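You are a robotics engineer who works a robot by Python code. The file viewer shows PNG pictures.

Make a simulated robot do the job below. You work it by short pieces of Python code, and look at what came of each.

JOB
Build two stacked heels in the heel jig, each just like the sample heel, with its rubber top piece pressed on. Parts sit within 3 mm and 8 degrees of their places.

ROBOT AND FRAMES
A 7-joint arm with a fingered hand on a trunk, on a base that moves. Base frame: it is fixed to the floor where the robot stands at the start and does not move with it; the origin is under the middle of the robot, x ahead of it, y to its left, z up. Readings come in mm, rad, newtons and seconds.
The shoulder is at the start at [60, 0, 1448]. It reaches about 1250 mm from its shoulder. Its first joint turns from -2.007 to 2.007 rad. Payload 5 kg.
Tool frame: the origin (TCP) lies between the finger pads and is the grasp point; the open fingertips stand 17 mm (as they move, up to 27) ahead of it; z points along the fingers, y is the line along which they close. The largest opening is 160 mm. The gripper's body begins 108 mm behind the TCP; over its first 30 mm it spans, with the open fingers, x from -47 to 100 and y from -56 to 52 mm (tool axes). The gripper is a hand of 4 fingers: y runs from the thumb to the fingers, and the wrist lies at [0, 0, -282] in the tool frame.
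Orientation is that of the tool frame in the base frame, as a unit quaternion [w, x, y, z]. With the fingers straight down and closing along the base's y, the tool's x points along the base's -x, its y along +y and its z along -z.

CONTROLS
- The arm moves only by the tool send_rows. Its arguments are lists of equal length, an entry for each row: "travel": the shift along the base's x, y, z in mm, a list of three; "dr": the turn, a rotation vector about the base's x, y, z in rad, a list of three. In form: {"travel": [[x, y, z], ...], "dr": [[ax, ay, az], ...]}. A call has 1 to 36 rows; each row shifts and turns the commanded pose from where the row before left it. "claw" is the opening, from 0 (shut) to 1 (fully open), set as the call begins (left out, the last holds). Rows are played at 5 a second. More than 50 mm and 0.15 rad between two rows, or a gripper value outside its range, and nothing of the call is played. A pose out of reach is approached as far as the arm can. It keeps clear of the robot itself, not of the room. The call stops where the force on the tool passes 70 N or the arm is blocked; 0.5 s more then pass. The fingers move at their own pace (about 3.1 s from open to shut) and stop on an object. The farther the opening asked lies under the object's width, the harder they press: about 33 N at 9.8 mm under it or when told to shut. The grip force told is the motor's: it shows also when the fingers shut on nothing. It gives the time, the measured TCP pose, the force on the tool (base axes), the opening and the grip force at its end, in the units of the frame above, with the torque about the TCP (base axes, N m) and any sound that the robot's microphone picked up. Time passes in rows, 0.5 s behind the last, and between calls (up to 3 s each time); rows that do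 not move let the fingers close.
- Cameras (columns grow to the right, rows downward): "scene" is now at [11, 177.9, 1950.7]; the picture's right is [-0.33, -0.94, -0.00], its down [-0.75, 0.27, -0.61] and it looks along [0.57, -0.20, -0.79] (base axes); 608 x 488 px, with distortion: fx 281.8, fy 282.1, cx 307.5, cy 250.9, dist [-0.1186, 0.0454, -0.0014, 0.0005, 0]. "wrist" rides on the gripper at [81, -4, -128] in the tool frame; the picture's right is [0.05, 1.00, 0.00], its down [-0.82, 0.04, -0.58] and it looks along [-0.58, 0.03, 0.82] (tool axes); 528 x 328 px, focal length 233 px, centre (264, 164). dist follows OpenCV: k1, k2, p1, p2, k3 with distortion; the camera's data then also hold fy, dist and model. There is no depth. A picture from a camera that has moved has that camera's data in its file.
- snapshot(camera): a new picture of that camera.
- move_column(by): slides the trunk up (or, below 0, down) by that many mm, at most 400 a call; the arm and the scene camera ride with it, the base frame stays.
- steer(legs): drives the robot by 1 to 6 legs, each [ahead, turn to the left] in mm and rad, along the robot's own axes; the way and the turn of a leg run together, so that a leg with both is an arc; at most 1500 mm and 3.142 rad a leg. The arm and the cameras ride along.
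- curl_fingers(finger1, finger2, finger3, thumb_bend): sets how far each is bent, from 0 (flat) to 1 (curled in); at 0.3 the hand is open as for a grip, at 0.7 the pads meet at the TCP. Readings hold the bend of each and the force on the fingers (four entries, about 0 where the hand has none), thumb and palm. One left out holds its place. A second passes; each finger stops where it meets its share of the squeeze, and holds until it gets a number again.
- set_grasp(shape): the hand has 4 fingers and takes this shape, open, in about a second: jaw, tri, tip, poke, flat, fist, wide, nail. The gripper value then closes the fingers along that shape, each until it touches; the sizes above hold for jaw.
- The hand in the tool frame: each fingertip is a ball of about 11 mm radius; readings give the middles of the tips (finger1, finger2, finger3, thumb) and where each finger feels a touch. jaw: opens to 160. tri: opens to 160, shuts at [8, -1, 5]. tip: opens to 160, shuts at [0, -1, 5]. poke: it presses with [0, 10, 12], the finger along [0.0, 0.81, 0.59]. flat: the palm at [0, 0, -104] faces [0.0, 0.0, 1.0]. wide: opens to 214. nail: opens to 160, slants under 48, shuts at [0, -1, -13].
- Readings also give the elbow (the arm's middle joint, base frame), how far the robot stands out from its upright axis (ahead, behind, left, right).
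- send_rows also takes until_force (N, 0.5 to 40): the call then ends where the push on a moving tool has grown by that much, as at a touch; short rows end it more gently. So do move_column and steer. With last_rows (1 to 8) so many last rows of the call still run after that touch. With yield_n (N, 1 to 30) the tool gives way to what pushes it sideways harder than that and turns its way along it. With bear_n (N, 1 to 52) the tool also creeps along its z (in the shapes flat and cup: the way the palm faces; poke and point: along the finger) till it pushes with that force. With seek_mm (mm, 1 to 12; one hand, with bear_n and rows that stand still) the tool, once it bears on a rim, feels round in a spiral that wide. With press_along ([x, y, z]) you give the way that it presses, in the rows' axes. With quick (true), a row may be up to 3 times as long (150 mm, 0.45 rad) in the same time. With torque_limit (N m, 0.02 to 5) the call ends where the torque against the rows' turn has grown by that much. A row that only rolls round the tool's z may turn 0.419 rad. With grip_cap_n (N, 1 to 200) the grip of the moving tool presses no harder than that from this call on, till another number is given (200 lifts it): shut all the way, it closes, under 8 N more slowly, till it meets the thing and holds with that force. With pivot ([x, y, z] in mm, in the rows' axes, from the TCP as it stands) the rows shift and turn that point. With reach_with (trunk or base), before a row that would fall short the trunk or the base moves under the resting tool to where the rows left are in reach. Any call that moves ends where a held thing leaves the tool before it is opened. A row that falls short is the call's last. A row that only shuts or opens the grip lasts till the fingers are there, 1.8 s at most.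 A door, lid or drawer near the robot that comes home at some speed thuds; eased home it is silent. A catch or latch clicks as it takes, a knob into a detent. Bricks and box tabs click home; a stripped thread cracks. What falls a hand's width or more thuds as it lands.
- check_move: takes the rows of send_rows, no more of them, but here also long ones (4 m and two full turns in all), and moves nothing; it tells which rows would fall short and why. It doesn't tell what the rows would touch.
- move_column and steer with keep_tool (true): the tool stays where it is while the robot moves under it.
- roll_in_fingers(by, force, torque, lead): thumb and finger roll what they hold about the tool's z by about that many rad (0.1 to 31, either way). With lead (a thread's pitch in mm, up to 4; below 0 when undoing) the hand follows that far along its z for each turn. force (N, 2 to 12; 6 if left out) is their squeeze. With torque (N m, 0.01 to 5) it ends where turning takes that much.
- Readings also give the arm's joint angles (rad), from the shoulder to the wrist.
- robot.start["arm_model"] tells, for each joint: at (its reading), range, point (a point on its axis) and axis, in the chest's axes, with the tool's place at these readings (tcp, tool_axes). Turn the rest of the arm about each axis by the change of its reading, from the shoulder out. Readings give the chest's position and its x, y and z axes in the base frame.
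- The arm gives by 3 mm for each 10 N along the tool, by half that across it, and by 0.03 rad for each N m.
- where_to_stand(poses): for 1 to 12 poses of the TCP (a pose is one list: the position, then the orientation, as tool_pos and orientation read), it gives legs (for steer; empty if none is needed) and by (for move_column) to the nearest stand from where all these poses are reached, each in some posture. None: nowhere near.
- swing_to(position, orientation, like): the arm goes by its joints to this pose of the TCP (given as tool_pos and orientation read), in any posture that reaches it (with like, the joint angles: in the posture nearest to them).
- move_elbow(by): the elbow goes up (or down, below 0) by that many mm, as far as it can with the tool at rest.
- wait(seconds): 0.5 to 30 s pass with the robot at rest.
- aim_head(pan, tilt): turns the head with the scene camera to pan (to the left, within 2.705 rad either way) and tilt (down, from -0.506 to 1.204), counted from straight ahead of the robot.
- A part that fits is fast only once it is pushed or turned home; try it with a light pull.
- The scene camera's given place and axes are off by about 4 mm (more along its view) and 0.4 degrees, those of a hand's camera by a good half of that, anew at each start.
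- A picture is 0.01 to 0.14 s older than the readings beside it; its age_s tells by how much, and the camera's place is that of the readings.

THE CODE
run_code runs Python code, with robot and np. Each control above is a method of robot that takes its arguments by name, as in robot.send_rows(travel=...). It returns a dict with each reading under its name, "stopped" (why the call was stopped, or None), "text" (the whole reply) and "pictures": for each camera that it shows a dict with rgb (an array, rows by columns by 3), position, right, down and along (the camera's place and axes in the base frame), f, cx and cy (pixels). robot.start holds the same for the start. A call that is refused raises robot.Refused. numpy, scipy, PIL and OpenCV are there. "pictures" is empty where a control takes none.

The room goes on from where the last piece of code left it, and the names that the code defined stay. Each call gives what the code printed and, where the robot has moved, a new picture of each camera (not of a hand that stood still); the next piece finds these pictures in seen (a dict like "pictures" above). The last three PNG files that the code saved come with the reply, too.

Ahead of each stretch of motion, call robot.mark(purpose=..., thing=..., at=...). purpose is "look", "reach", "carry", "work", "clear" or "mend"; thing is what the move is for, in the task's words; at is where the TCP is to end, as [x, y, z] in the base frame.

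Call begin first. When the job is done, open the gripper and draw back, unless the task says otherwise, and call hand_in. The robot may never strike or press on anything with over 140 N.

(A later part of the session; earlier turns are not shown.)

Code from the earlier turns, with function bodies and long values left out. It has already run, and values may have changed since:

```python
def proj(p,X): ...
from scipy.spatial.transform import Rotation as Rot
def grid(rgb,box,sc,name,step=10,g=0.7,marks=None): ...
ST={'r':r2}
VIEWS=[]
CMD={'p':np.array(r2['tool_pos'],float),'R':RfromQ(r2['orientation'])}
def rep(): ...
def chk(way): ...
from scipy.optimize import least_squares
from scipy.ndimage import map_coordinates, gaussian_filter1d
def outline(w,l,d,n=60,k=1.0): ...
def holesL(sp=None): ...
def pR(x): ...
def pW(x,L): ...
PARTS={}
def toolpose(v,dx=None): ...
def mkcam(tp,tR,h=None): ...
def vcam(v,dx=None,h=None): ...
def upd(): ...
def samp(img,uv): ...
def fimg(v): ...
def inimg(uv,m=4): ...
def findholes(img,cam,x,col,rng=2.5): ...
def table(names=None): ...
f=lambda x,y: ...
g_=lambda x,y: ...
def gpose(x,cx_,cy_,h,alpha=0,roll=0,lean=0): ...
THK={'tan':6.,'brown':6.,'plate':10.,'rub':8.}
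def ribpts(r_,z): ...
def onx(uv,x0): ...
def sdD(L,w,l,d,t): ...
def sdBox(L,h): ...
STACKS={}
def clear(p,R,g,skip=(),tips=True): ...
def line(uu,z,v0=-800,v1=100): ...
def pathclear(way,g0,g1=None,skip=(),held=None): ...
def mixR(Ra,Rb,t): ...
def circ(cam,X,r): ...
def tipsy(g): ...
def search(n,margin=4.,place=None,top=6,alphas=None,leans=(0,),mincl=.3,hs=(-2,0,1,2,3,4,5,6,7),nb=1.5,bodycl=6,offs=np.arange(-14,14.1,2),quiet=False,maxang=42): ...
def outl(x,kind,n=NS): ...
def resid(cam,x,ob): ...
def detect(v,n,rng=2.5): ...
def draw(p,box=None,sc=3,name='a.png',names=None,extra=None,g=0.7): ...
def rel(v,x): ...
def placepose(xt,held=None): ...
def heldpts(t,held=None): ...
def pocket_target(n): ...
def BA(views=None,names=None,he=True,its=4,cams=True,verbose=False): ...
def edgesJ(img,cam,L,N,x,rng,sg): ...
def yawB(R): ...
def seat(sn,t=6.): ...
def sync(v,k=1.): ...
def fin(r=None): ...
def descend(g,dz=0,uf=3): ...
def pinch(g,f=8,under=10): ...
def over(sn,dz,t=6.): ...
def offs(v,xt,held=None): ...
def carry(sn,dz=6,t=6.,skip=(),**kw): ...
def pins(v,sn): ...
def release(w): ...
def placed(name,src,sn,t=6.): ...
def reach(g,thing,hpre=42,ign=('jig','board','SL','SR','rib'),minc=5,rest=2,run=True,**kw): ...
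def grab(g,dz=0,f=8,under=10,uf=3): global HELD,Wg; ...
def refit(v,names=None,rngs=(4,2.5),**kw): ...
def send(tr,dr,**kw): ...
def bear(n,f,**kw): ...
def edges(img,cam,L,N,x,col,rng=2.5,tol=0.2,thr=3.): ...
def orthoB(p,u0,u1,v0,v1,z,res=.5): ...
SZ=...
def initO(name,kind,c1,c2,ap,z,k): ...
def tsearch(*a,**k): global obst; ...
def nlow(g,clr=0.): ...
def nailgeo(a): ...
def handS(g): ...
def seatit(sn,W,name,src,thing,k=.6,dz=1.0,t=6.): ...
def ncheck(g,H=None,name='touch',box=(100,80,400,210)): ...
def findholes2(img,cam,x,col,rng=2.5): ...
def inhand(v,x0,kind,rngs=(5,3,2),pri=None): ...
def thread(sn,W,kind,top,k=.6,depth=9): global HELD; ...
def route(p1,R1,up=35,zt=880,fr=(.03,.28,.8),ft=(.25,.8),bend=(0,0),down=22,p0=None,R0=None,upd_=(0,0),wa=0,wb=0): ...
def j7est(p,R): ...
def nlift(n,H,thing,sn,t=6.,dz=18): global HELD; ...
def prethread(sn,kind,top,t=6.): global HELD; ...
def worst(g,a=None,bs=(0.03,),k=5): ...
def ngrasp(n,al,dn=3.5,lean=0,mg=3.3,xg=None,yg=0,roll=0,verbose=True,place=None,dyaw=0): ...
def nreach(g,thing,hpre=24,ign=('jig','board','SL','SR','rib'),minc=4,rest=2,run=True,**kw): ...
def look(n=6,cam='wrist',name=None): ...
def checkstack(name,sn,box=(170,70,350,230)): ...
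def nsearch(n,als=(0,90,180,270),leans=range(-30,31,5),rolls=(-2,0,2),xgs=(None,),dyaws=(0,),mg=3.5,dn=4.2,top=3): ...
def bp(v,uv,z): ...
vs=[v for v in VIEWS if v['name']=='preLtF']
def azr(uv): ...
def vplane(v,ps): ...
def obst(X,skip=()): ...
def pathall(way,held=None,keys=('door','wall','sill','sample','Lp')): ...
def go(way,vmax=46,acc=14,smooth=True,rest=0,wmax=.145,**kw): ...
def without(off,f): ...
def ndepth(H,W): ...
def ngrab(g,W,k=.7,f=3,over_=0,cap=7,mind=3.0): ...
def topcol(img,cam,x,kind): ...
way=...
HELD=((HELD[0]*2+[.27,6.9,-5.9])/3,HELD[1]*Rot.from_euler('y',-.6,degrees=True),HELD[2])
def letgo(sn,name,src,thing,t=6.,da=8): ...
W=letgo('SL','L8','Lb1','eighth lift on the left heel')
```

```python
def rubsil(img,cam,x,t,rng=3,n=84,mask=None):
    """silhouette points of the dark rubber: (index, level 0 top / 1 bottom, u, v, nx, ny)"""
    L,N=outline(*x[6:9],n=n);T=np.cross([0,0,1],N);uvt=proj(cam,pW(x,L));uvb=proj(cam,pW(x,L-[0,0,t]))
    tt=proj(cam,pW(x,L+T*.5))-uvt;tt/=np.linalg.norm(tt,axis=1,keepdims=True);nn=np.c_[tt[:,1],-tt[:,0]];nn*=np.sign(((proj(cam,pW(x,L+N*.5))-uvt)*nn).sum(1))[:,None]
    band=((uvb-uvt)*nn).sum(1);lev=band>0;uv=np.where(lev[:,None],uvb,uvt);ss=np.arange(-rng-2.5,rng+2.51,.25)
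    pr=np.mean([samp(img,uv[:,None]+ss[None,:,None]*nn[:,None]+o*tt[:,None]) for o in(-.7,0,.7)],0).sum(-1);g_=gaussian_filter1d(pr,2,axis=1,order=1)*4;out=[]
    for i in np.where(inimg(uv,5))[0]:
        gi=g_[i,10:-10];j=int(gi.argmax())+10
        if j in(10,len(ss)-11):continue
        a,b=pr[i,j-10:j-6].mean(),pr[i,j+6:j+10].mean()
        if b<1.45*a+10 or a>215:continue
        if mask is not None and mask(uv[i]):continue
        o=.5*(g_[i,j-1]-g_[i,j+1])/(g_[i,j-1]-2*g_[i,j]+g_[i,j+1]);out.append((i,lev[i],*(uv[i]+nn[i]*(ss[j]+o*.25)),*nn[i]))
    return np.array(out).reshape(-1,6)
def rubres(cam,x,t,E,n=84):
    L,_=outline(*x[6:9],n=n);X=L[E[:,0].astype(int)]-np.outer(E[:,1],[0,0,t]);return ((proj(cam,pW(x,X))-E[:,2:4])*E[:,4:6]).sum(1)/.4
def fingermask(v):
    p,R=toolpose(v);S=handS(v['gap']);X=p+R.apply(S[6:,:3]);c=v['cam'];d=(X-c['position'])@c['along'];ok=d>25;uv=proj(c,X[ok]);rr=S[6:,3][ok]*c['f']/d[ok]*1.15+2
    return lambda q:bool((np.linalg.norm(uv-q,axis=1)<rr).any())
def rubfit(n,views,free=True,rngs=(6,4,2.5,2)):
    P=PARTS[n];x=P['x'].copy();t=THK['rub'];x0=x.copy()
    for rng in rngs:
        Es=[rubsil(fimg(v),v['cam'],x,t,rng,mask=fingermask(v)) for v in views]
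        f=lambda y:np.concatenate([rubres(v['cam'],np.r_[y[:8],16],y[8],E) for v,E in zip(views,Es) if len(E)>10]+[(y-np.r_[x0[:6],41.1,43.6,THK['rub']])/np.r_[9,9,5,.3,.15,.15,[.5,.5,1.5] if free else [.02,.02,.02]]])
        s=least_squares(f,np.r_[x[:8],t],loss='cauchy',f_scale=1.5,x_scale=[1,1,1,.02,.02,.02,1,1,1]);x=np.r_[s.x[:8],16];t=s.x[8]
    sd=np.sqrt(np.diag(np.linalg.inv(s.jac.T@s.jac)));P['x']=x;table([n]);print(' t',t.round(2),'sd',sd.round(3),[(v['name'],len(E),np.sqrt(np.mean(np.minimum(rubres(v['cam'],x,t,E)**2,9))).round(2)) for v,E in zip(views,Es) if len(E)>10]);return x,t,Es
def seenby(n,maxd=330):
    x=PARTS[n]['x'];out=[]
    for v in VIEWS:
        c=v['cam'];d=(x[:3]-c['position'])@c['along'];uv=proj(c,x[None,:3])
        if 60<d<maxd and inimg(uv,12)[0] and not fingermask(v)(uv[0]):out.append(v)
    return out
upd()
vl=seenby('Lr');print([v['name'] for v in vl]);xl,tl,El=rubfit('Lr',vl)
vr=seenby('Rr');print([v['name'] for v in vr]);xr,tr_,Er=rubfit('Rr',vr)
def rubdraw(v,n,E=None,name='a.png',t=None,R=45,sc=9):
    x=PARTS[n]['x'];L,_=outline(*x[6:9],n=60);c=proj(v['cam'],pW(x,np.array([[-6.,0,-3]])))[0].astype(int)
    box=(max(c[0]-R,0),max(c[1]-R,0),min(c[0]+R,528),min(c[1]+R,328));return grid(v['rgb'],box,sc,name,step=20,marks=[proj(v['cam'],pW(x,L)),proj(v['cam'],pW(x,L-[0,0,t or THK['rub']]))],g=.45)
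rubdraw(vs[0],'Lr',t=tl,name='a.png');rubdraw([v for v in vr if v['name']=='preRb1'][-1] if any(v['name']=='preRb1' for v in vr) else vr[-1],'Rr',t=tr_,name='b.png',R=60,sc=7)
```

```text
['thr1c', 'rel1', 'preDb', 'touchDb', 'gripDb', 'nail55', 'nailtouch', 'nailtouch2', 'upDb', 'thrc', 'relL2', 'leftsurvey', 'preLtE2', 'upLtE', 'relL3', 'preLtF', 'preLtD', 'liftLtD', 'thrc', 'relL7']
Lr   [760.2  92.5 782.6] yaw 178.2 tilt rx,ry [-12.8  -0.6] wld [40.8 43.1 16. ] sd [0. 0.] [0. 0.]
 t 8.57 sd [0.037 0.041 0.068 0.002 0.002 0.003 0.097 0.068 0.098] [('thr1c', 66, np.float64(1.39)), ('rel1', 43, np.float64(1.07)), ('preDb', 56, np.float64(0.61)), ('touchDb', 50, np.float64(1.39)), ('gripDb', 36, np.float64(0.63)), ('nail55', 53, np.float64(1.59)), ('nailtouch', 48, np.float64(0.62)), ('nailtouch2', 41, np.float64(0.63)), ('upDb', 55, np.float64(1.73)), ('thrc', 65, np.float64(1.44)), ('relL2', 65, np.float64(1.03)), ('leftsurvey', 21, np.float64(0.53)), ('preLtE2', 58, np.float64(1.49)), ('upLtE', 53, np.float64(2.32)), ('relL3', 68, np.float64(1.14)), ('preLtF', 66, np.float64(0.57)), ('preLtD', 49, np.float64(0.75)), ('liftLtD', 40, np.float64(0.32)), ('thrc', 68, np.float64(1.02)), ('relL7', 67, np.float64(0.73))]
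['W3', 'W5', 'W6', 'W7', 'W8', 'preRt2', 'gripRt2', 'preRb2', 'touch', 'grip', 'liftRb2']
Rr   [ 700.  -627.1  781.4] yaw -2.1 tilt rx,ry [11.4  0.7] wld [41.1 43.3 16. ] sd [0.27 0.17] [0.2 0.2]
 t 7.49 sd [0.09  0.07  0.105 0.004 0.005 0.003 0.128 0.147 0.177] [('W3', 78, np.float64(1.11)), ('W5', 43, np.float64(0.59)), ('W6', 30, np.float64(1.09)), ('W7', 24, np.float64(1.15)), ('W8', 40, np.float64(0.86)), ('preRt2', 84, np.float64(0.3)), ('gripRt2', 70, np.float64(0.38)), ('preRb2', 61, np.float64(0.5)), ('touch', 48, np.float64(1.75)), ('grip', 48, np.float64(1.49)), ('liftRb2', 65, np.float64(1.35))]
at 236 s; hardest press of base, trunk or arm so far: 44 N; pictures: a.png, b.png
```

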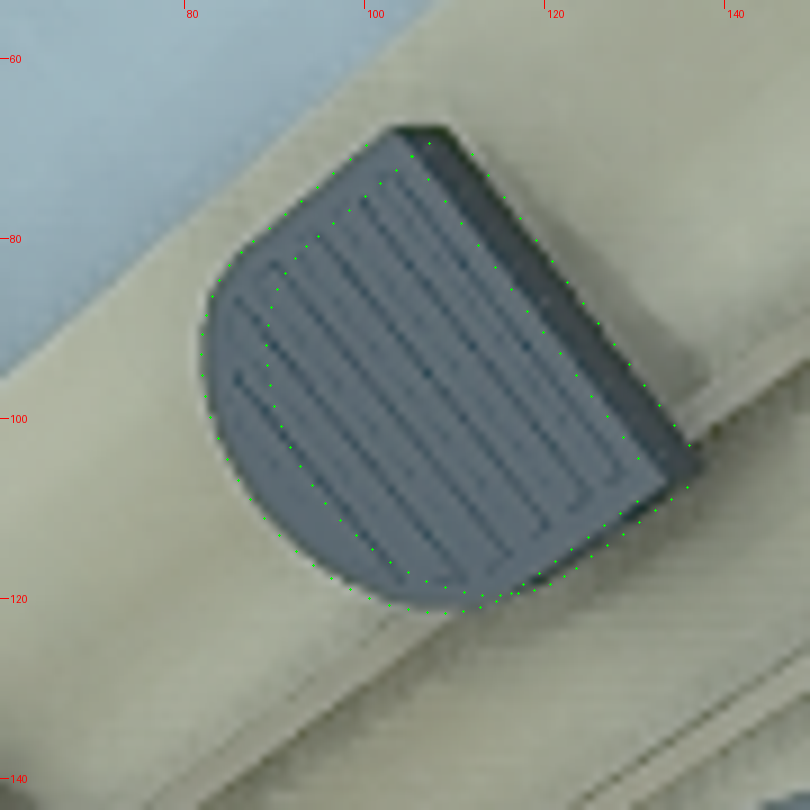

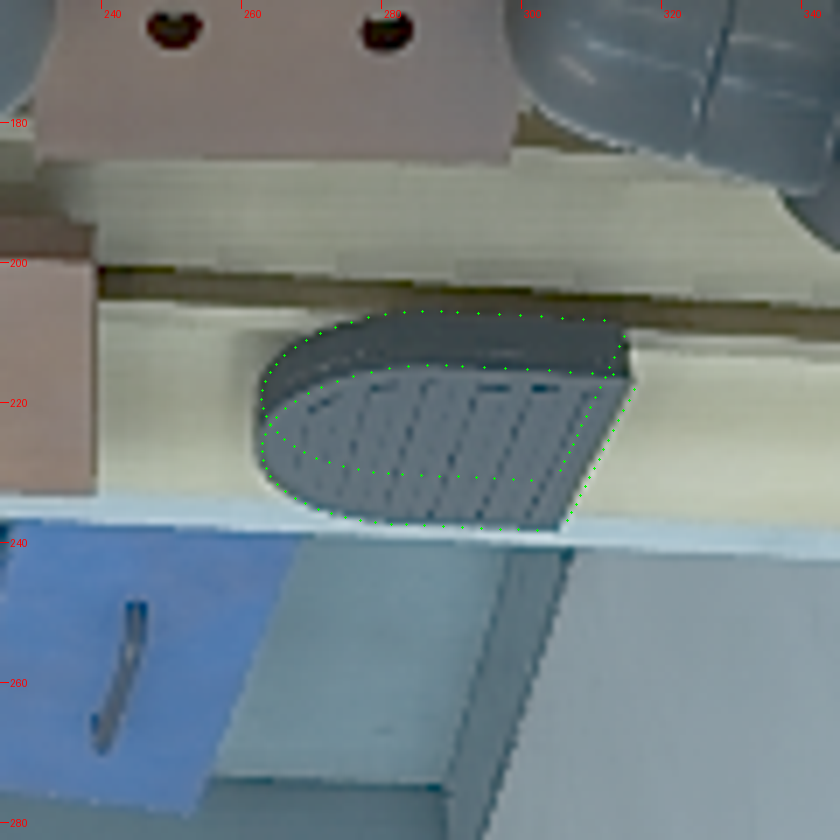

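```python
THK['rub']=7.5
for n in('Lr','Rr'):PARTS[n]['x'][6:8]=[41.,43.5]
xl,tl,El=rubfit('Lr',[v for v in vl if v['name'] in('leftsurvey','preLtF','preLtD','preLtE2','preDb','thrc','relL7')],free=False)
nsearch('Lr',top=2,xgs=(-2,),dn=5,leans=range(-20,21,5))
g=ngrasp('Lr',0,dn=5,mg=4,xg=-2,place=seat('SL',7.5));worst(g);worst(g,g['gap'],bs=(.03,.1,.22))
```

```text
Lr   [760.2  92.6 782.4] yaw 177.8 tilt rx,ry [-12.7  -0.6] wld [41.1 43.2 16. ] sd [0. 0.] [0. 0.]
 t 8.43 sd [0.056 0.042 0.087 0.003 0.004 0.004 0.022 0.093 0.116] [('preDb', 56, np.float64(0.69)), ('thrc', 66, np.float64(1.46)), ('leftsurvey', 20, np.float64(0.44)), ('preLtE2', 58, np.float64(1.38)), ('preLtF', 66, np.float64(0.65)), ('preLtD', 49, np.float64(0.52)), ('thrc', 69, np.float64(1.01)), ('relL7', 67, np.float64(0.76))]
Lr (2.1, 0, 0, 0, -2, 0, {'nails': (1.5, 'board'), 'hand': (1.4, 'board'), 'idle': (1.4, 'board')}, (2.1, 'Lp'), -1.44, 12)
Lr (1.94, 0, 5, 0, -2, 0, {'nails': (1.0, 'board'), 'hand': (1.4, 'board'), 'idle': (1.4, 'board')}, (4.7, 'Lp'), -1.47, 14)
Lr (2.76, 90, 0, 0, None, 0, {'nails': (5.3, 'board'), 'hand': (2.8, 'board'), 'idle': (-7.9, 'board')}, (14.2, 'Lp'), -3.01, 13)
Lr (2.74, 90, 5, 0, None, 0, {'nails': (5.9, 'board'), 'hand': (5.1, 'board'), 'idle': (-6.8, 'board')}, (14.3, 'Lp'), -2.97, 8)
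Lr (-7.9, 180, 0, -2, -2, 0, {'nails': (2.0, 'board'), 'hand': (-8.0, 'board'), 'idle': (-20.1, 'board')}, (27.3, 'Lp'), 1.71, 11)
Lr (-10.02, 180, 5, -2, -2, 0, {'nails': (1.8, 'board'), 'hand': (-10.0, 'board'), 'idle': (-22.1, 'board')}, (26.1, 'Lp'), 1.73, 12)
Lr (2.75, 270, 0, 0, None, 0, {'nails': (5.4, 'board'), 'hand': (2.3, 'board'), 'idle': (-8.5, 'board')}, (3.4, 'LtC'), 0.13, 13)
Lr (2.74, 270, -5, 0, None, 0, {'nails': (5.8, 'board'), 'hand': (4.2, 'board'), 'idle': (-6.6, 'board')}, (3.8, 'LtC'), 0.17, 8)
Lr al 0 lean 0 open 40.8 shut 33.3 B [762.2  94.2 775. ] j7 -1.44 {'nails': (1.4, 'board'), 'hand': (1.4, 'board'), 'idle': (1.4, 'board'), 'place': (2.8, 'SL'), 'j7place': 1.4}
    (1.4, 'board', 1, [0.0, -25.0, -2.0, 1.0], [761.0, 70.0, 772.0])
    (1.5, 'board', 5, [-6.0, -26.0, -3.0, 1.0], [768.0, 68.0, 772.0])
    (1.6, 'board', 4, [6.0, -26.0, -3.0, 1.0], [755.0, 69.0, 772.0])
    (7.7, 'rib', 0, [0.0, 25.0, -2.0, 1.0], [763.0, 118.0, 783.0])
    (8.7, 'rib', 3, [-5.0, 26.0, -3.0, 1.0], [768.0, 118.0, 783.0])
    (1.4, 'board', 15, [0.0, -29.0, -14.0, 12.0], [761.0, 63.0, 782.0])
    (2.1, 'Lp', 28, [30.0, 101.0, 4.0, 10.0], [736.0, 194.0, 793.0])
    (2.3, 'board', 1, [0.0, -21.0, -2.0, 1.0], [761.0, 74.0, 773.0])
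    (2.3, 'board', 5, [-6.0, -22.0, -3.0, 1.0], [768.0, 72.0, 773.0])
    (4.9, 'rib', 0, [0.0, 21.0, -3.0, 1.0], [763.0, 114.0, 782.0])
at 236 s; hardest press of base, trunk or arm so far: 44 N; pictures: none, as the robot has not moved
```

```python
THK['rub']=8.
g=ngrasp('Lr',0,dn=5,mg=4,xg=-2,lean=4,place=seat('SL',8))
W=nreach(g,'rubber top piece on the left tray',up=30,hpre=26,minc=10)
if W is not None:
    xl,tl,El=rubfit('Lr',[v for v in vl if v['name'] in('leftsurvey','preLtF','preLtD')]+[W,W],free=True);rubdraw(W,'Lr',t=tl,name='b.png',R=55,sc=8)
```

```text
Lr al 0 lean 4 open 40.8 shut 33.3 B [762.   94.2 775. ] j7 -1.46 {'nails': (1.1, 'board'), 'hand': (1.4, 'board'), 'idle': (1.4, 'board'), 'place': (3.2, 'SL'), 'j7place': 1.39}
roll -0.17 (j5+j7 now 0.29) -> -1.46 turn 91 res [  9. -10.  -0.]
[('SL', (-2.7, 0.0)), ('Lr', (19.2, 1.0)), ('board', (26.3, 1.0)), ('rib', (31.6, 1.0))] 15
every row is in reach
B [760.   95.1 801.5] err [-2.1  0.9  0.5] [ 0.003  0.002 -0.006] F [0.5, 0.2, -0.5] gap 40.5 grip 0.0 j [-1.023, 1.497, -1.372, 2.002, 1.649, 1.587, -2.522] 
 tips [[30.3, 125.2, -14.8], [-0.6, 30.8, -11.9], [-29.0, 123.6, -13.9], [0.2, -33.0, -14.2]] ff [0.1, 0.0, 0.0, 0.0, 0.0, 0.0] bend [0.02, 0.64, 0.02, 0.5] touch None t 239.6
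{'LtA': (46, 1, 0.71), 'LtB': (84, 2, 0.24), 'LtC': (84, 2, 0.41), 'Lb2': (84, 2, 0.56), 'Lp': (81, 0, 0.28)} HE [ 1.5559 -1.4581 -1.6487  0.0005  0.0021  0.0012 -0.026 ]
Lr   [760.2  92.6 782.4] yaw 177.8 tilt rx,ry [-12.7  -0.6] wld [41.1 43.2 16. ] sd [0. 0.] [0. 0.]
moved [0. 0. 0.]
true-cmd [-1.47  1.1   0.28] [ 0.002   0.0029 -0.0043]
Lr   [760.   92.5 781.8] yaw 177.7 tilt rx,ry [-11.1   0.1] wld [41.  43.4 16. ] sd [0. 0.] [0. 0.]
 t 7.48 sd [0.069 0.063 0.181 0.003 0.007 0.006 0.108 0.123 0.268] [('leftsurvey', 19, np.float64(0.38)), ('preLtF', 66, np.float64(0.21)), ('preLtD', 50, np.float64(0.5)), ('preLr', 66, np.float64(0.39)), ('preLr', 66, np.float64(0.39))]
at 240 s; hardest press of base, trunk or arm so far: 44 N; pictures: scene, wrist, a.png, b.png
```

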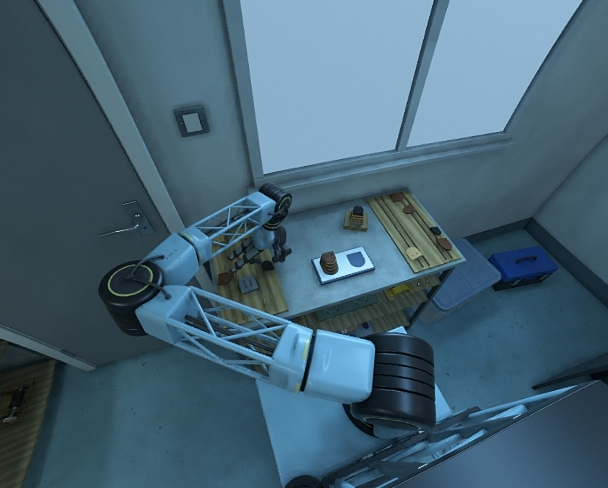

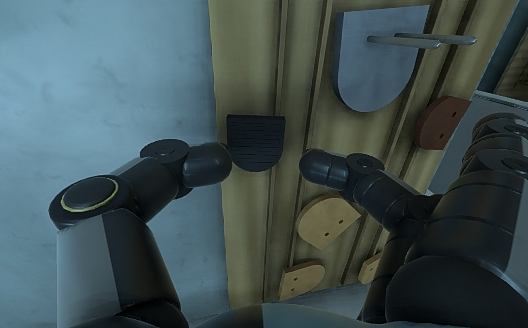

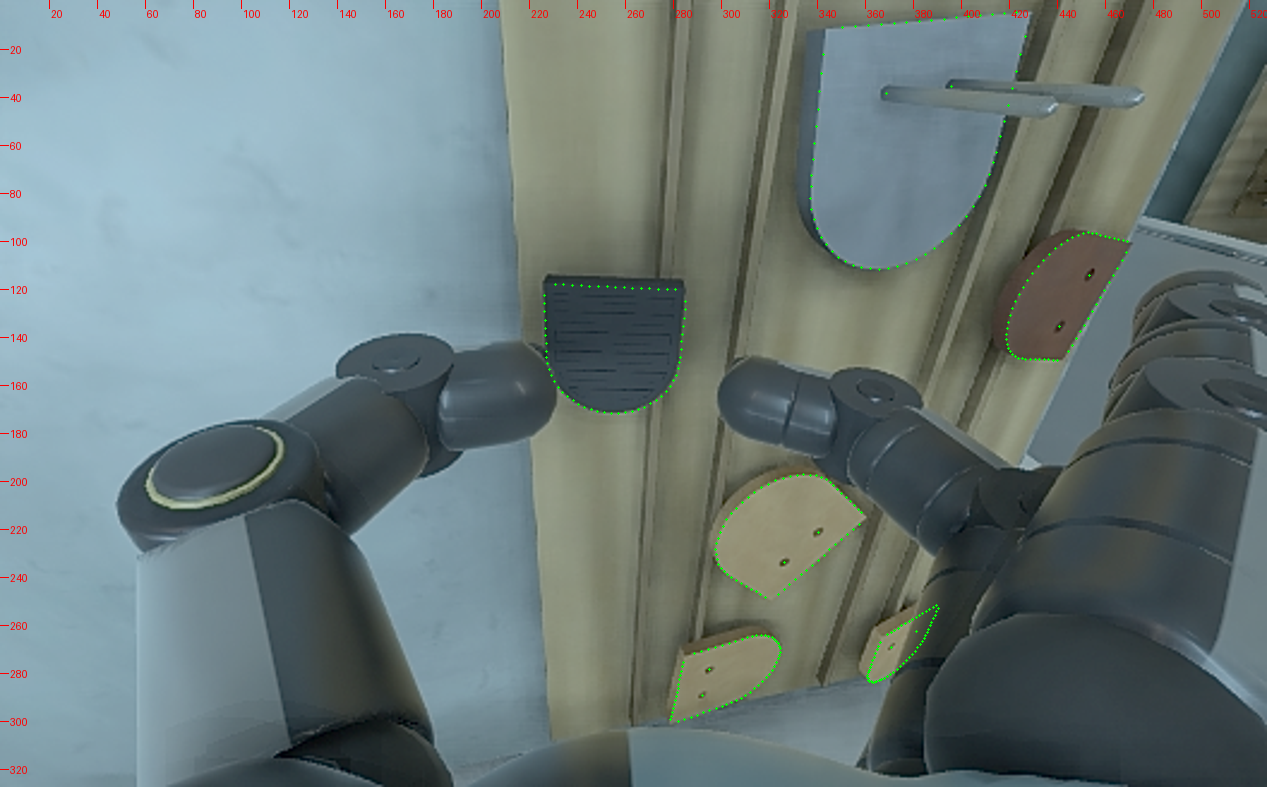

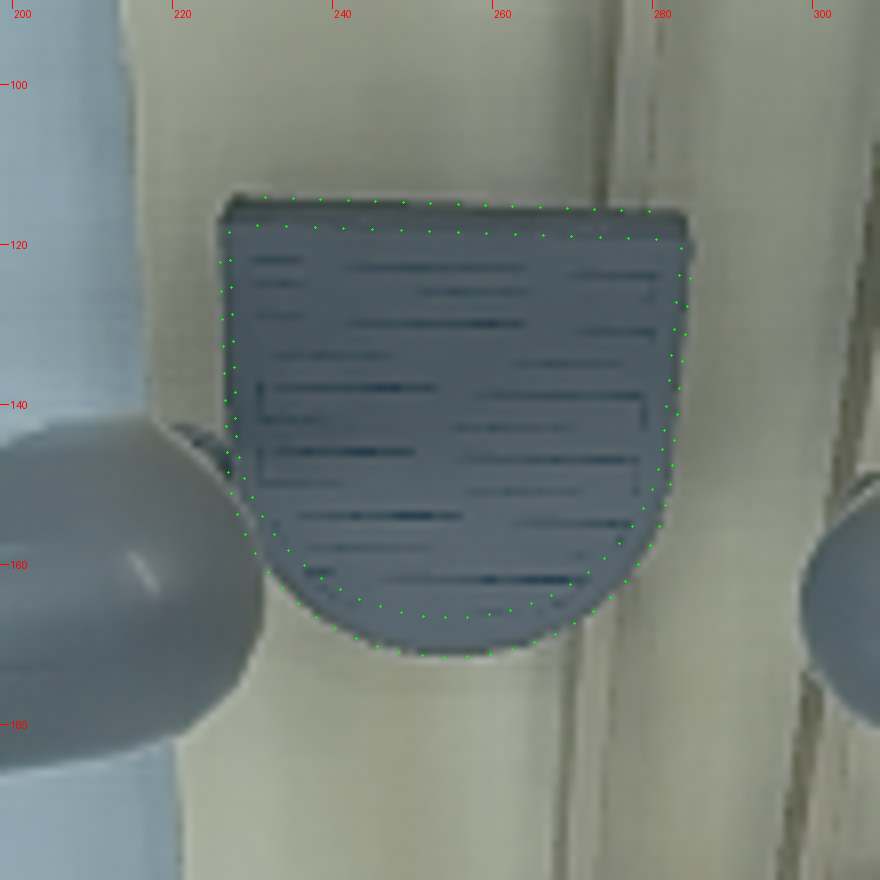

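```python
THK['rub']=7.5
_inhand0=inhand
def inhand(v,x0,kind,rngs=(5,3,2),pri=None):
    if kind!='rub':return _inhand0(v,x0,kind,rngs,pri)
    pri=np.array([3,3,1.5,.1,.04,.04] if pri is None else pri);t=THK['rub']
    Fl=Rot.from_euler('x',np.pi);cam=mkcam(np.zeros(3),Fl);p0,R0,wld=x0
    Rf=Fl*R0;yaw=np.arctan2(*Rf.apply([1,0,0])[1::-1]);rv=(Rot.from_euler('z',-yaw)*Rf).as_rotvec();x=np.r_[Fl.apply(p0),yaw+rv[2],rv[:2],wld];xs=x.copy();img=fimg(v)
    cs=[(proj(cam,Fl.apply(t_))[0],rr) for t_,rr in((v['tips'][1],18.5),(v['tips'][3],22))];mask=lambda q:any(np.linalg.norm(q-c_)<rr for c_,rr in cs)
    for rng in rngs:
        E=rubsil(img,cam,x,t,rng,mask=mask)
        sol=least_squares(lambda y:np.r_[rubres(cam,np.r_[y,wld],t,E),(y-xs[:6])/pri],x[:6],loss='cauchy',f_scale=1.5,x_scale=[1,1,1,.02,.02,.02]);x=np.r_[sol.x,wld]
    sd=np.sqrt(np.diag(np.linalg.inv(sol.jac.T@sol.jac)));p,R=Fl.inv().apply(x[:3]),Fl.inv()*pR(x)
    print('inhand p',p.round(2),'yaw,rx,ry',np.degrees(x[3:6]).round(1),'chg',(p-p0).round(1),np.degrees((R0.inv()*R).as_rotvec()).round(1),'n',len(E),'rms',np.sqrt(np.mean(sol.fun[:-6]**2)).round(2),'sd',sd[:3].round(2),np.degrees(sd[3:]).round(1))
    L=outline(*wld)[0];v['held']=proj(cam,pW(x,np.vstack([L,L[:15]-[0,0,t],holesL()])));v['heldE']=E[:,2:4]
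    return p,R,wld
g=ngrasp('Lr',0,dn=5,mg=4,xg=-2,lean=4,place=seat('SL',7.5))
W,H=ngrab(g,W,k=.6)
```

```text
Lr al 0 lean 4 open 40.7 shut 33.2 B [761.9  93.9 774.4] j7 -1.44 {'nails': (1.4, 'board'), 'hand': (1.7, 'board'), 'idle': (0.5, 'Lp'), 'place': (2.7, 'SL'), 'j7place': 1.39}
true-cmd [-1.47  1.1   0.28] [ 0.002   0.0029 -0.0043]
B [762.8  93.4 773.2] err [ 0.9 -0.5 -1.2] [ 0.001 -0.002 -0.002] F [0.2, -0.9, 0.1] gap 40.5 grip 0.0 j [-1.033, 1.532, -1.346, 1.995, 1.686, 1.539, -2.512] 
 tips [[30.3, 125.2, -14.8], [-0.6, 30.8, -11.9], [-29.0, 123.6, -13.9], [0.2, -33.0, -14.2]] ff [0.1, 0.0, 0.0, 0.1, 0.1, 0.0] bend [0.02, 0.64, 0.02, 0.5] touch None t 241.5
inhand p [ 3.7   0.33 -7.62] yaw,rx,ry [ 0.3 -0.8  4.1] chg [0.5 0.2 0.5] [-0.4  0.2  0.2] n 68 rms 0.34 sd [0.16 0.08 0.3 ] [0.3 0.6 0.5]
finger nail depth 5.7 edge gap 3.6 at [ -3.4 -24.1] pad centre h 3.5
thumb nail depth 4.5 edge gap 4.5 at [-3.2 25. ] pad centre h 6.8
B [763.1  93.5 772.9] err [ 1.1 -0.4  0. ] [ 0.001 -0.004 -0.002] F [-0.4, 0.2, 2.2] gap 34.8 grip 5.3 j [-1.033, 1.532, -1.346, 1.993, 1.686, 1.538, -2.512] 
 tips [[30.4, 107.0, -1.7], [-0.2, 27.1, -11.5], [-30.4, 111.3, -3.1], [0.1, -30.0, -14.3]] ff [0.1, 4.6, 0.1, 0.0, 4.4, 0.0] bend [0.17, 0.67, 0.12, 0.51] touch [None, [0.0, 19.5, -7.8], None, [0.0, -21.7, -6.9]] t 243.7
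 stopped None
inhand p [ 3.74 -0.12 -8.16] yaw,rx,ry [ 0.4 -1.   3.8] chg [ 0.  -0.4 -0.5] [-0.2 -0.3  0.1] n 51 rms 0.31 sd [0.2  0.1  0.39] [0.3 0.7 0.5]
finger nail depth 6.6 edge gap 0.2 at [ -3.5 -20.7] pad centre h 2.6
thumb nail depth 4.8 edge gap 1.1 at [-3.3 21.6] pad centre h 6.4
at 244 s; hardest press of base, trunk or arm so far: 44 N; pictures: scene, wrist, a.png
```

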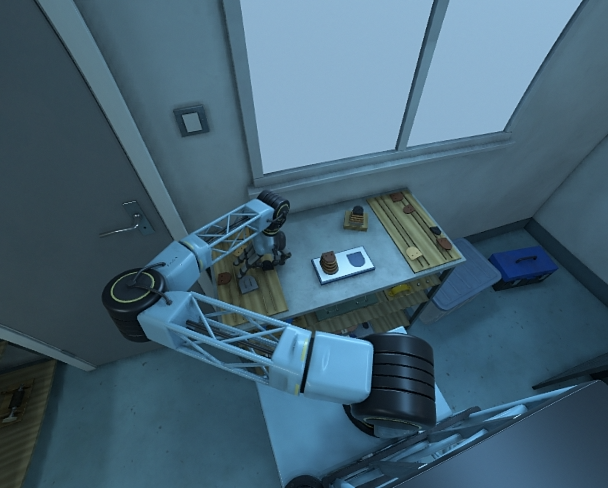

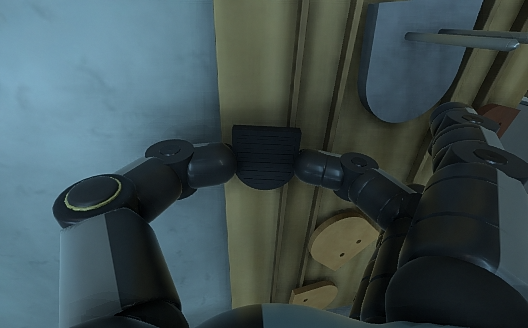

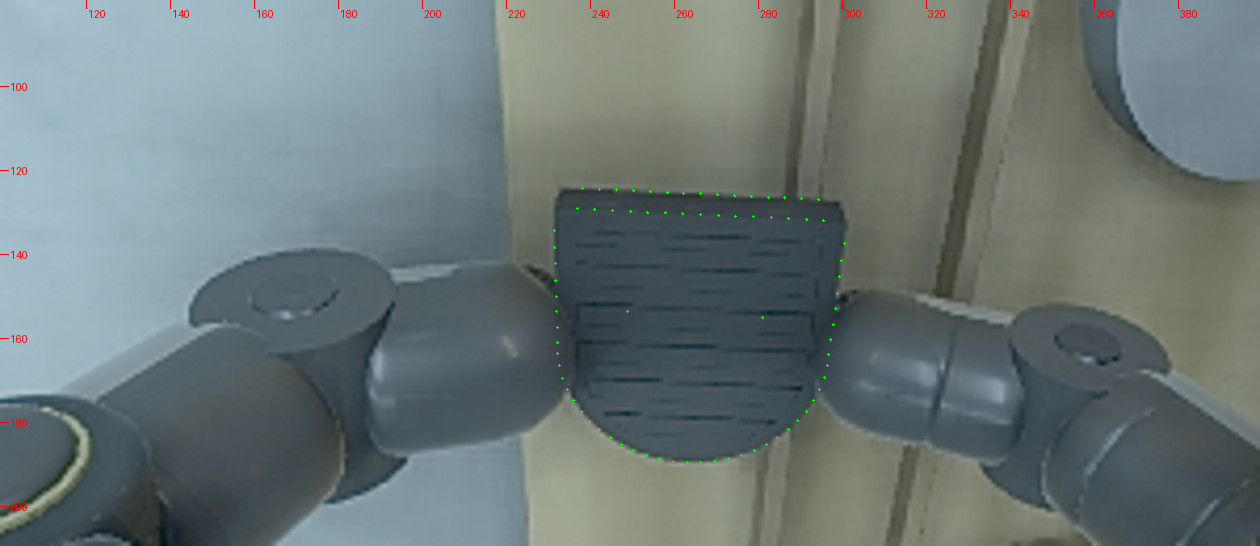

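```python
W=nlift('Lr',H,"rubber top piece to the left heel",'SL',t=7.5)
way,pc=carry('SL',dz=7,t=7.5,up=60,fr=(.01,.2,.8),ft=(.3,.8));chk(way);pathall(way)
```

```text
B [763.5  94.6 790.4] err [ 1.5  0.7 -0.5] [ 0.001 -0.004 -0.002] F [-0.7, -0.2, -0.5] gap 32.0 grip 7.2 j [-1.037, 1.508, -1.363, 2.0, 1.658, 1.545, -2.51] 
 tips [[29.8, 96.7, 2.7], [-0.2, 27.1, -11.5], [-30.2, 104.7, 0.1], [-0.1, -28.9, -13.4]] ff [0.1, 5.5, 0.0, 0.0, 5.4, 0.0] bend [0.25, 0.67, 0.19, 0.52] touch [None, [1.6, 19.9, -1.7], None, [1.9, -21.8, -2.3]] t 245.0
inhand p [ 3.62  0.17 -5.27] yaw,rx,ry [0.1 1.2 3. ] chg [-0.1  0.3  2.9] [ 2.2 -0.8 -0.3] n 56 rms 0.3 sd [0.19 0.09 0.37] [0.3 0.6 0.5]
finger nail depth 2.9 edge gap 0.1 at [ -3.5 -20.6] pad centre h 6.6
thumb nail depth 3.5 edge gap 0.1 at [-3.4 20.6] pad centre h 7.3
roll -1.44 (j5+j7 now -0.85) -> 1.41 turn -181 res [-9. -3.  1.]
[('SL', (9.8, 1.0)), ('rib', (14.0, 0.0)), ('board', (15.7, 0.0)), ('Lp', (17.0, 0.0))] 27
every row is in reach
fingertips at the last pose, as now bent (base frame): [[751.0, -31.0, 846.0], [706.0, 31.0, 859.0], [694.0, -51.0, 847.0], [694.0, 86.0, 860.0]]
{'door': (158.8, 0.07), 'wall': (156.2, 0.38), 'sill': (106.3, 0.38), 'sample': (111.8, 0.86), 'Lp': (17.0, 0.0)}
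at 245 s; hardest press of base, trunk or arm so far: 44 N; pictures: scene, wrist, a.png
```

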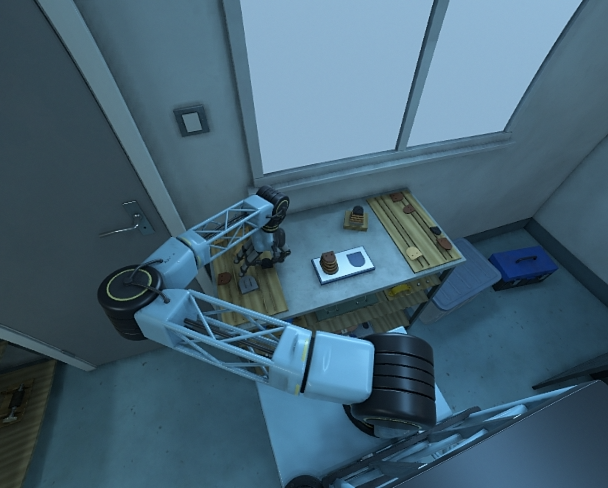

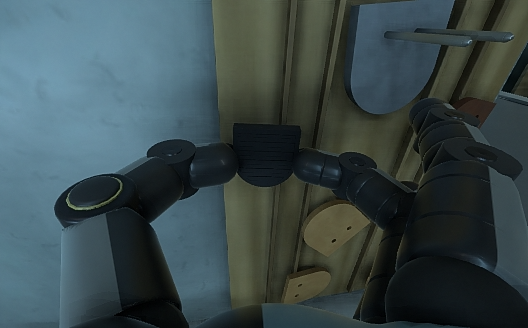

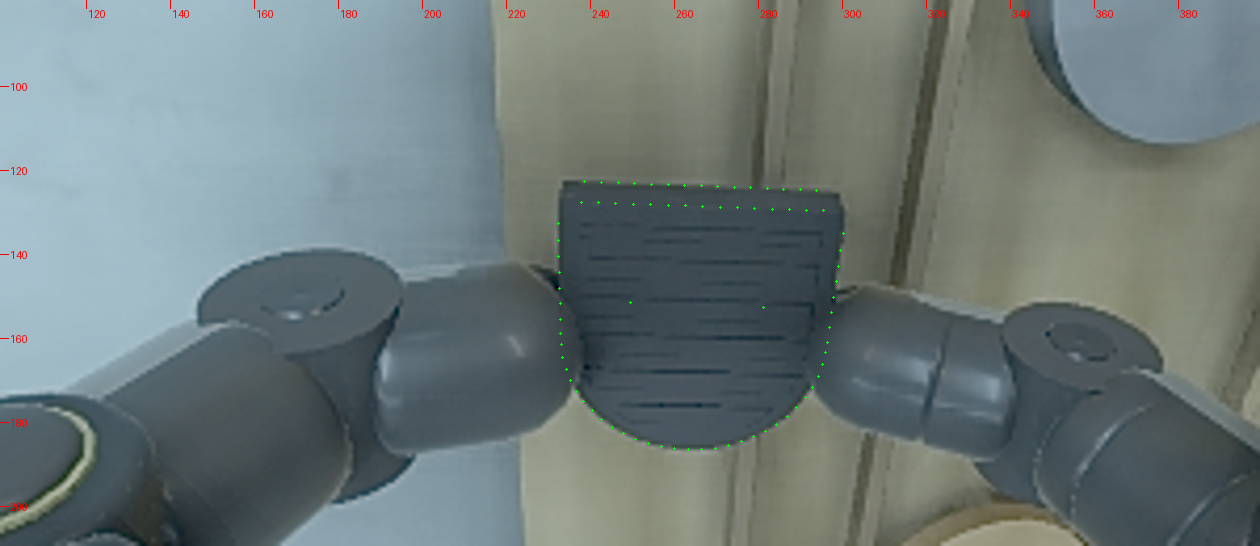

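```python
r=go(way,vmax=36,acc=10,rest=2);fin()
W=prethread('SL','rub',['L8'],t=7.5)
```

```text
B [ 692.  -126.6  846.5] err [ 1.3 -0.  -0.3] [-0.001  0.     0.001] F [0.3, 0.3, -0.1] gap 31.9 grip 7.2 j [-0.848, 1.503, -1.487, 2.251, 1.618, 1.433, 0.202] 
 tips [[30.0, 94.5, 3.4], [0.2, 25.6, -12.6], [-30.0, 95.7, 3.9], [0.1, -30.1, -14.0]] ff [0.1, 6.0, 0.0, 0.0, 5.8, 0.0] bend [0.27, 0.68, 0.26, 0.52] touch [None, [2.9, 19.2, -1.6], None, [5.6, -21.6, -2.2]] t 251.0
inhand p [ 4.22 -0.87 -6.31] yaw,rx,ry [ 1.5 -0.8  1. ] chg [ 0.6 -1.  -1. ] [-2.  -2.   1.4] n 43 rms 0.69 sd [0.36 0.28 0.46] [1.1 1.9 0.9]
{'J': (39, 0, 0.37), 'JR': (59, 0, 0.41)} HE [ 1.5566 -1.4579 -1.6487  0.0005  0.0021  0.0012 -0.0247]
part vs target [2.21 1.29 7.51] rot(part axes) [-2.   -2.03  1.47]
true-cmd [ 1.61  0.25 -0.54] [-0.0001  0.0001  0.0013]
at 251 s; hardest press of base, trunk or arm so far: 44 N; pictures: scene, wrist, a.png
```

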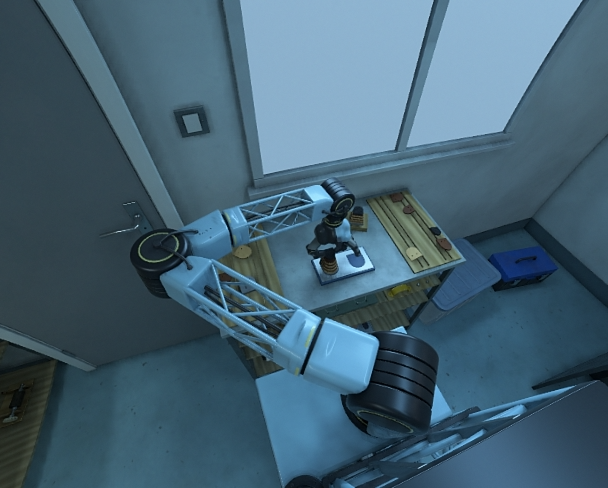

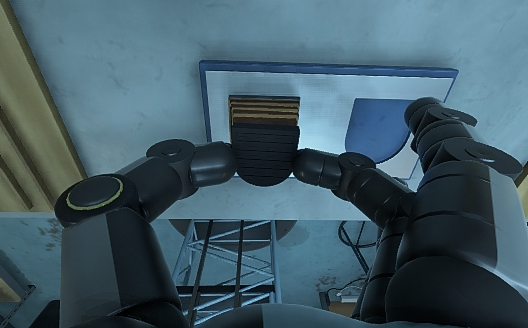

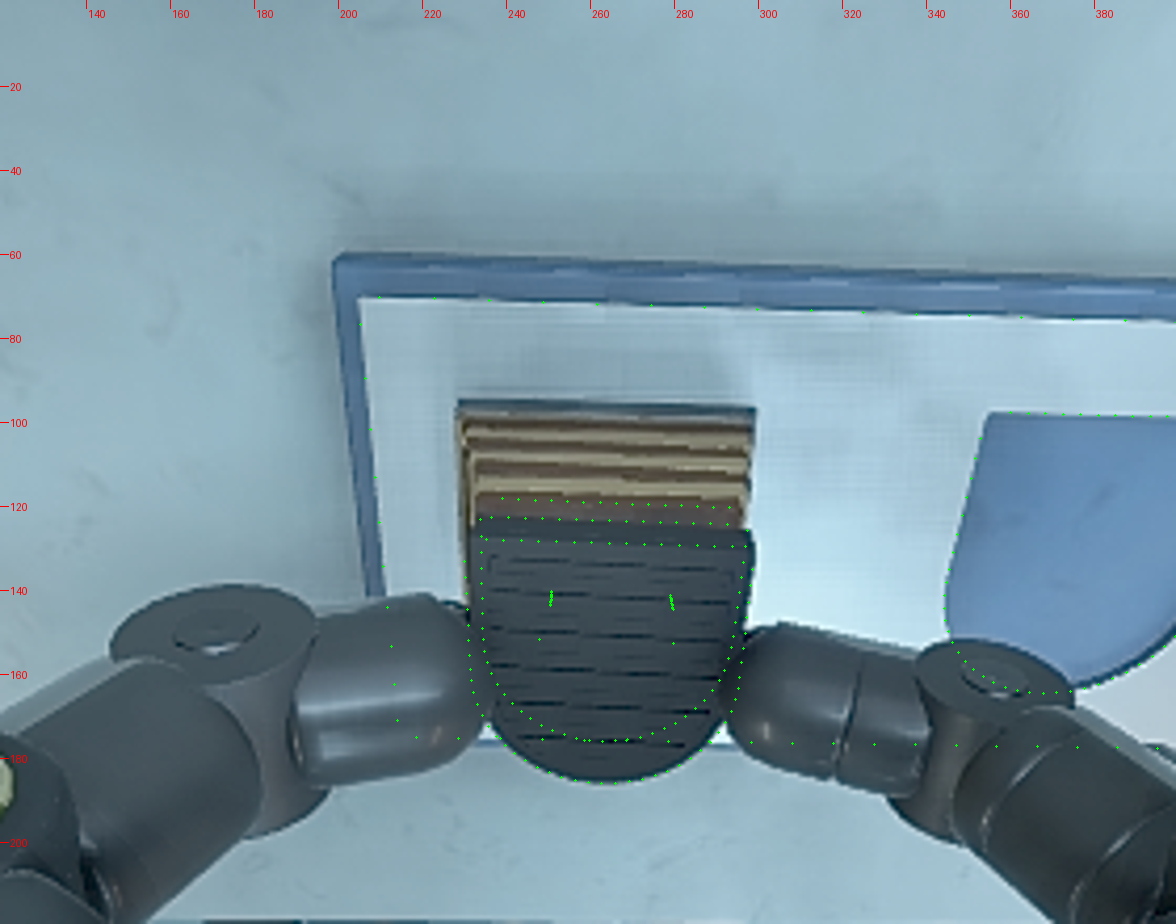

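```python
Wl=[v for v in VIEWS if v['name']=='liftLr'][0]
H1=inhand(Wl,H,'rub')
H2=inhand(W,H1,'rub',rngs=(2.5,2),pri=[1,1,.5,.02,.015,.015])
a=grid(Wl['rgb'],(220,110,310,195),7,'a.png',step=10,marks=[Wl['heldE']],g=.45)
b=grid(W['rgb'],(220,110,310,195),7,'b.png',step=10,marks=[W['heldE']],g=.45)
from PIL import Image
A=Image.open('a.png');B_=Image.open('b.png');C=Image.new('RGB',(A.width*2,A.height));C.paste(A,(0,0));C.paste(B_,(A.width,0));C.save('c.png')
import os;os.remove('a.png');os.remove('b.png')
offs(W,over('SL',0,7.5),H2)
```

```text
inhand p [ 3.62  0.17 -5.26] yaw,rx,ry [0.1 1.2 3. ] chg [-0.1  0.3  2.9] [ 2.2 -0.8 -0.3] n 56 rms 0.3 sd [0.19 0.09 0.37] [0.3 0.6 0.5]
inhand p [ 4.87 -0.69 -6.28] yaw,rx,ry [2.  0.6 2.8] chg [ 1.2 -0.9 -1. ] [-0.6 -0.2  1.9] n 40 rms 0.67 sd [0.67 0.16 0.59] [0.8 1.  0.9]
part vs target [2.85 1.08 7.52] rot(part axes) [-0.65 -0.19  2.  ]
at 251 s; hardest press of base, trunk or arm so far: 44 N; pictures: c.png
```

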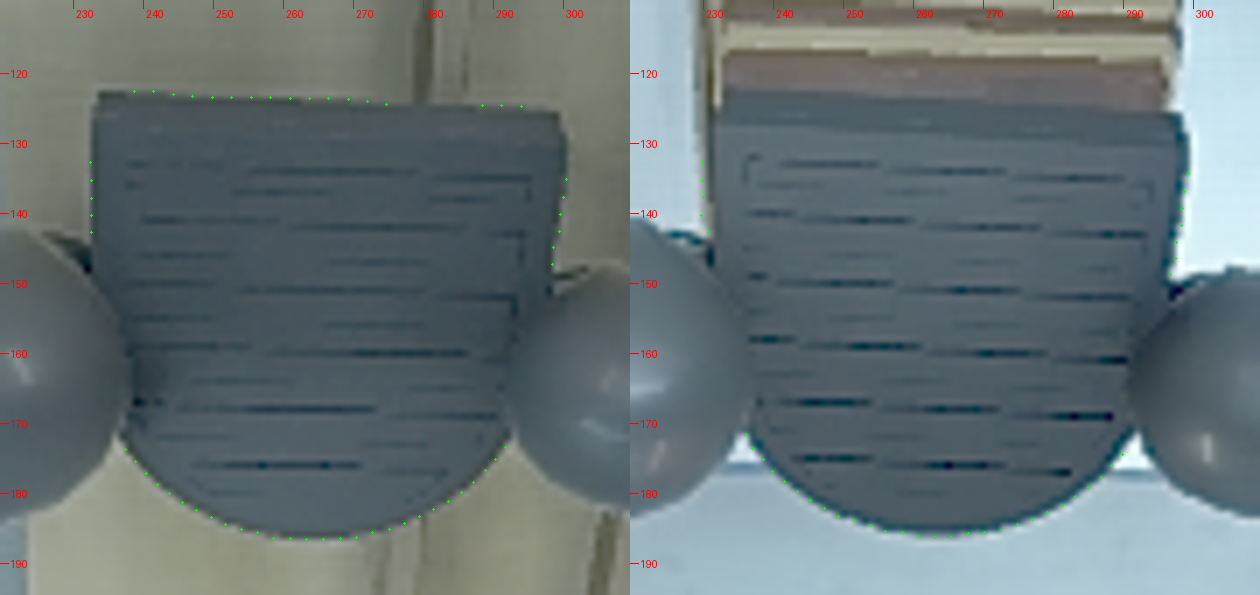

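```python
def rubsil(img,cam,x,t,rng=3,n=84,mask=None):
    L,N=outline(*x[6:9],n=n);T=np.cross([0,0,1],N);uvt=proj(cam,pW(x,L));uvb=proj(cam,pW(x,L-[0,0,t]))
    tt=proj(cam,pW(x,L+T*.5))-uvt;tt/=np.linalg.norm(tt,axis=1,keepdims=True);nn=np.c_[tt[:,1],-tt[:,0]];nn*=np.sign(((proj(cam,pW(x,L+N*.5))-uvt)*nn).sum(1))[:,None]
    band=((uvb-uvt)*nn).sum(1);lev=band>0;uv=np.where(lev[:,None],uvb,uvt);ss=np.arange(-rng-2.5,rng+2.51,.25)
    C=np.mean([samp(img,uv[:,None]+ss[None,:,None]*nn[:,None]+o*tt[:,None]) for o in(-.7,0,.7)],0);pr=C[...,0]*2+C[...,1]*.5;g_=gaussian_filter1d(pr,2,axis=1,order=1)*4;out=[]
    for i in np.where(inimg(uv,5))[0]:
        if mask is not None and mask(uv[i]):continue
        gi=g_[i]
        for j in range(10,len(ss)-10):
            if not(gi[j]>=gi[j-1] and gi[j]>gi[j+1]):continue
            a,b=pr[i,j-9:j-5].mean(),pr[i,j+3:j+8].max();cin=C[i,j-9:j-5].mean(0)
            if b<1.5*a+6 or cin[2]<cin[0]*1.1 or a>150:continue
            o=.5*(gi[j-1]-gi[j+1])/(gi[j-1]-2*gi[j]+gi[j+1]);out.append((i,lev[i],*(uv[i]+nn[i]*(ss[j]+o*.25)),*nn[i]));break
    return np.array(out).reshape(-1,6)
H1=inhand(Wl,H,'rub')
H2=inhand(W,H1,'rub',rngs=(2.5,2),pri=[1,1,.6,.03,.02,.02])
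grid(W['rgb'],(220,110,310,195),9,'b.png',step=10,marks=[W['heldE']],g=.45)
offs(W,over('SL',0,7.5),H2)
```

```text
inhand p [ 3.59  0.16 -5.24] yaw,rx,ry [0.1 1.1 3. ] chg [-0.2  0.3  2.9] [ 2.1 -0.8 -0.3] n 59 rms 0.3 sd [0.19 0.09 0.37] [0.3 0.6 0.5]
inhand p [ 3.98 -1.04 -6.04] yaw,rx,ry [ 0.6 -2.2  1. ] chg [ 0.4 -1.2 -0.8] [-3.3 -2.   0.5] n 58 rms 0.51 sd [0.23 0.11 0.45] [0.3 0.6 0.6]
part vs target [1.99 1.47 7.23] rot(part axes) [-3.35 -2.03  0.5 ]
at 251 s; hardest press of base, trunk or arm so far: 44 N; pictures: b.png
```

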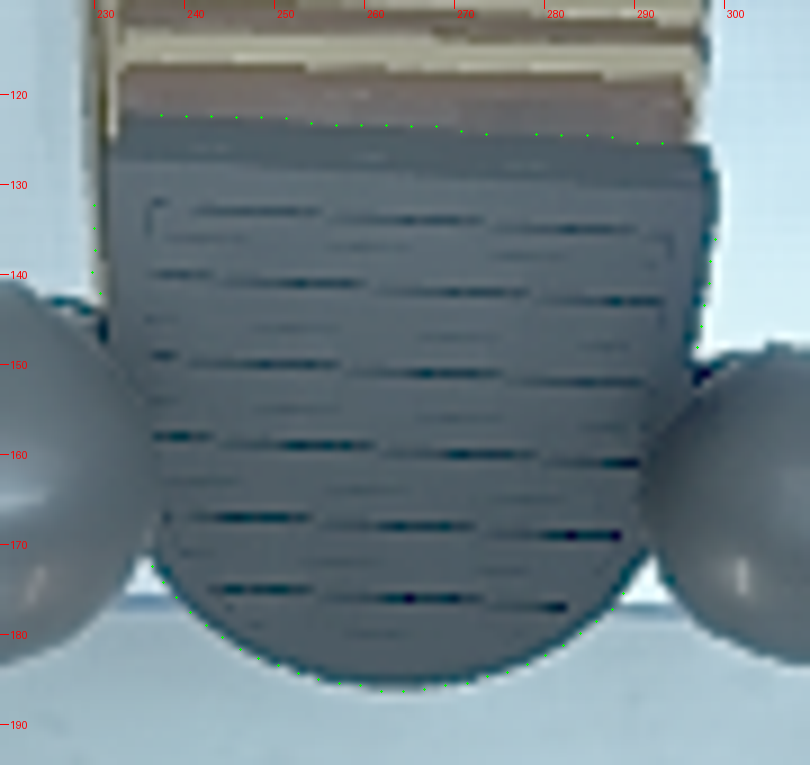

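```python
_rs=rubsil
def rubsil(img,cam,x,t,rng=3,n=84,mask=None):
    E=_rs(img,cam,x,t,rng,n,mask)
    for q in FIX:
        k=(E[:,2]<234)&(E[:,3]<146);E[k,2]=q
    return E
FIX=[231.6]
H2=inhand(W,H1,'rub',rngs=(2.5,2),pri=[1,1,.6,.03,.02,.02]);FIX=[]
offs(W,over('SL',0,7.5),H2)
x=np.r_[seat('SL',0),SZ[8],16];L=outline(*x[6:9])[0]
grid(W['rgb'],(220,90,310,195),8,'b.png',step=10,marks=[W['held'],proj(W['cam'],pW(x,L)),proj(W['cam'],pW(np.r_[STACKS['SL'][0]],outline(*SZ[0],16)[0]))],g=.45)
```

```text
inhand p [ 3.3  -0.58 -4.59] yaw,rx,ry [-0.2 -0.6  2.6] chg [-0.3 -0.7  0.6] [-1.7 -0.3 -0.3] n 57 rms 0.35 sd [0.18 0.09 0.35] [0.3 0.6 0.5]
part vs target [1.37 1.   5.76] rot(part axes) [-1.79 -0.34 -0.23]
at 251 s; hardest press of base, trunk or arm so far: 44 N; pictures: b.png
```

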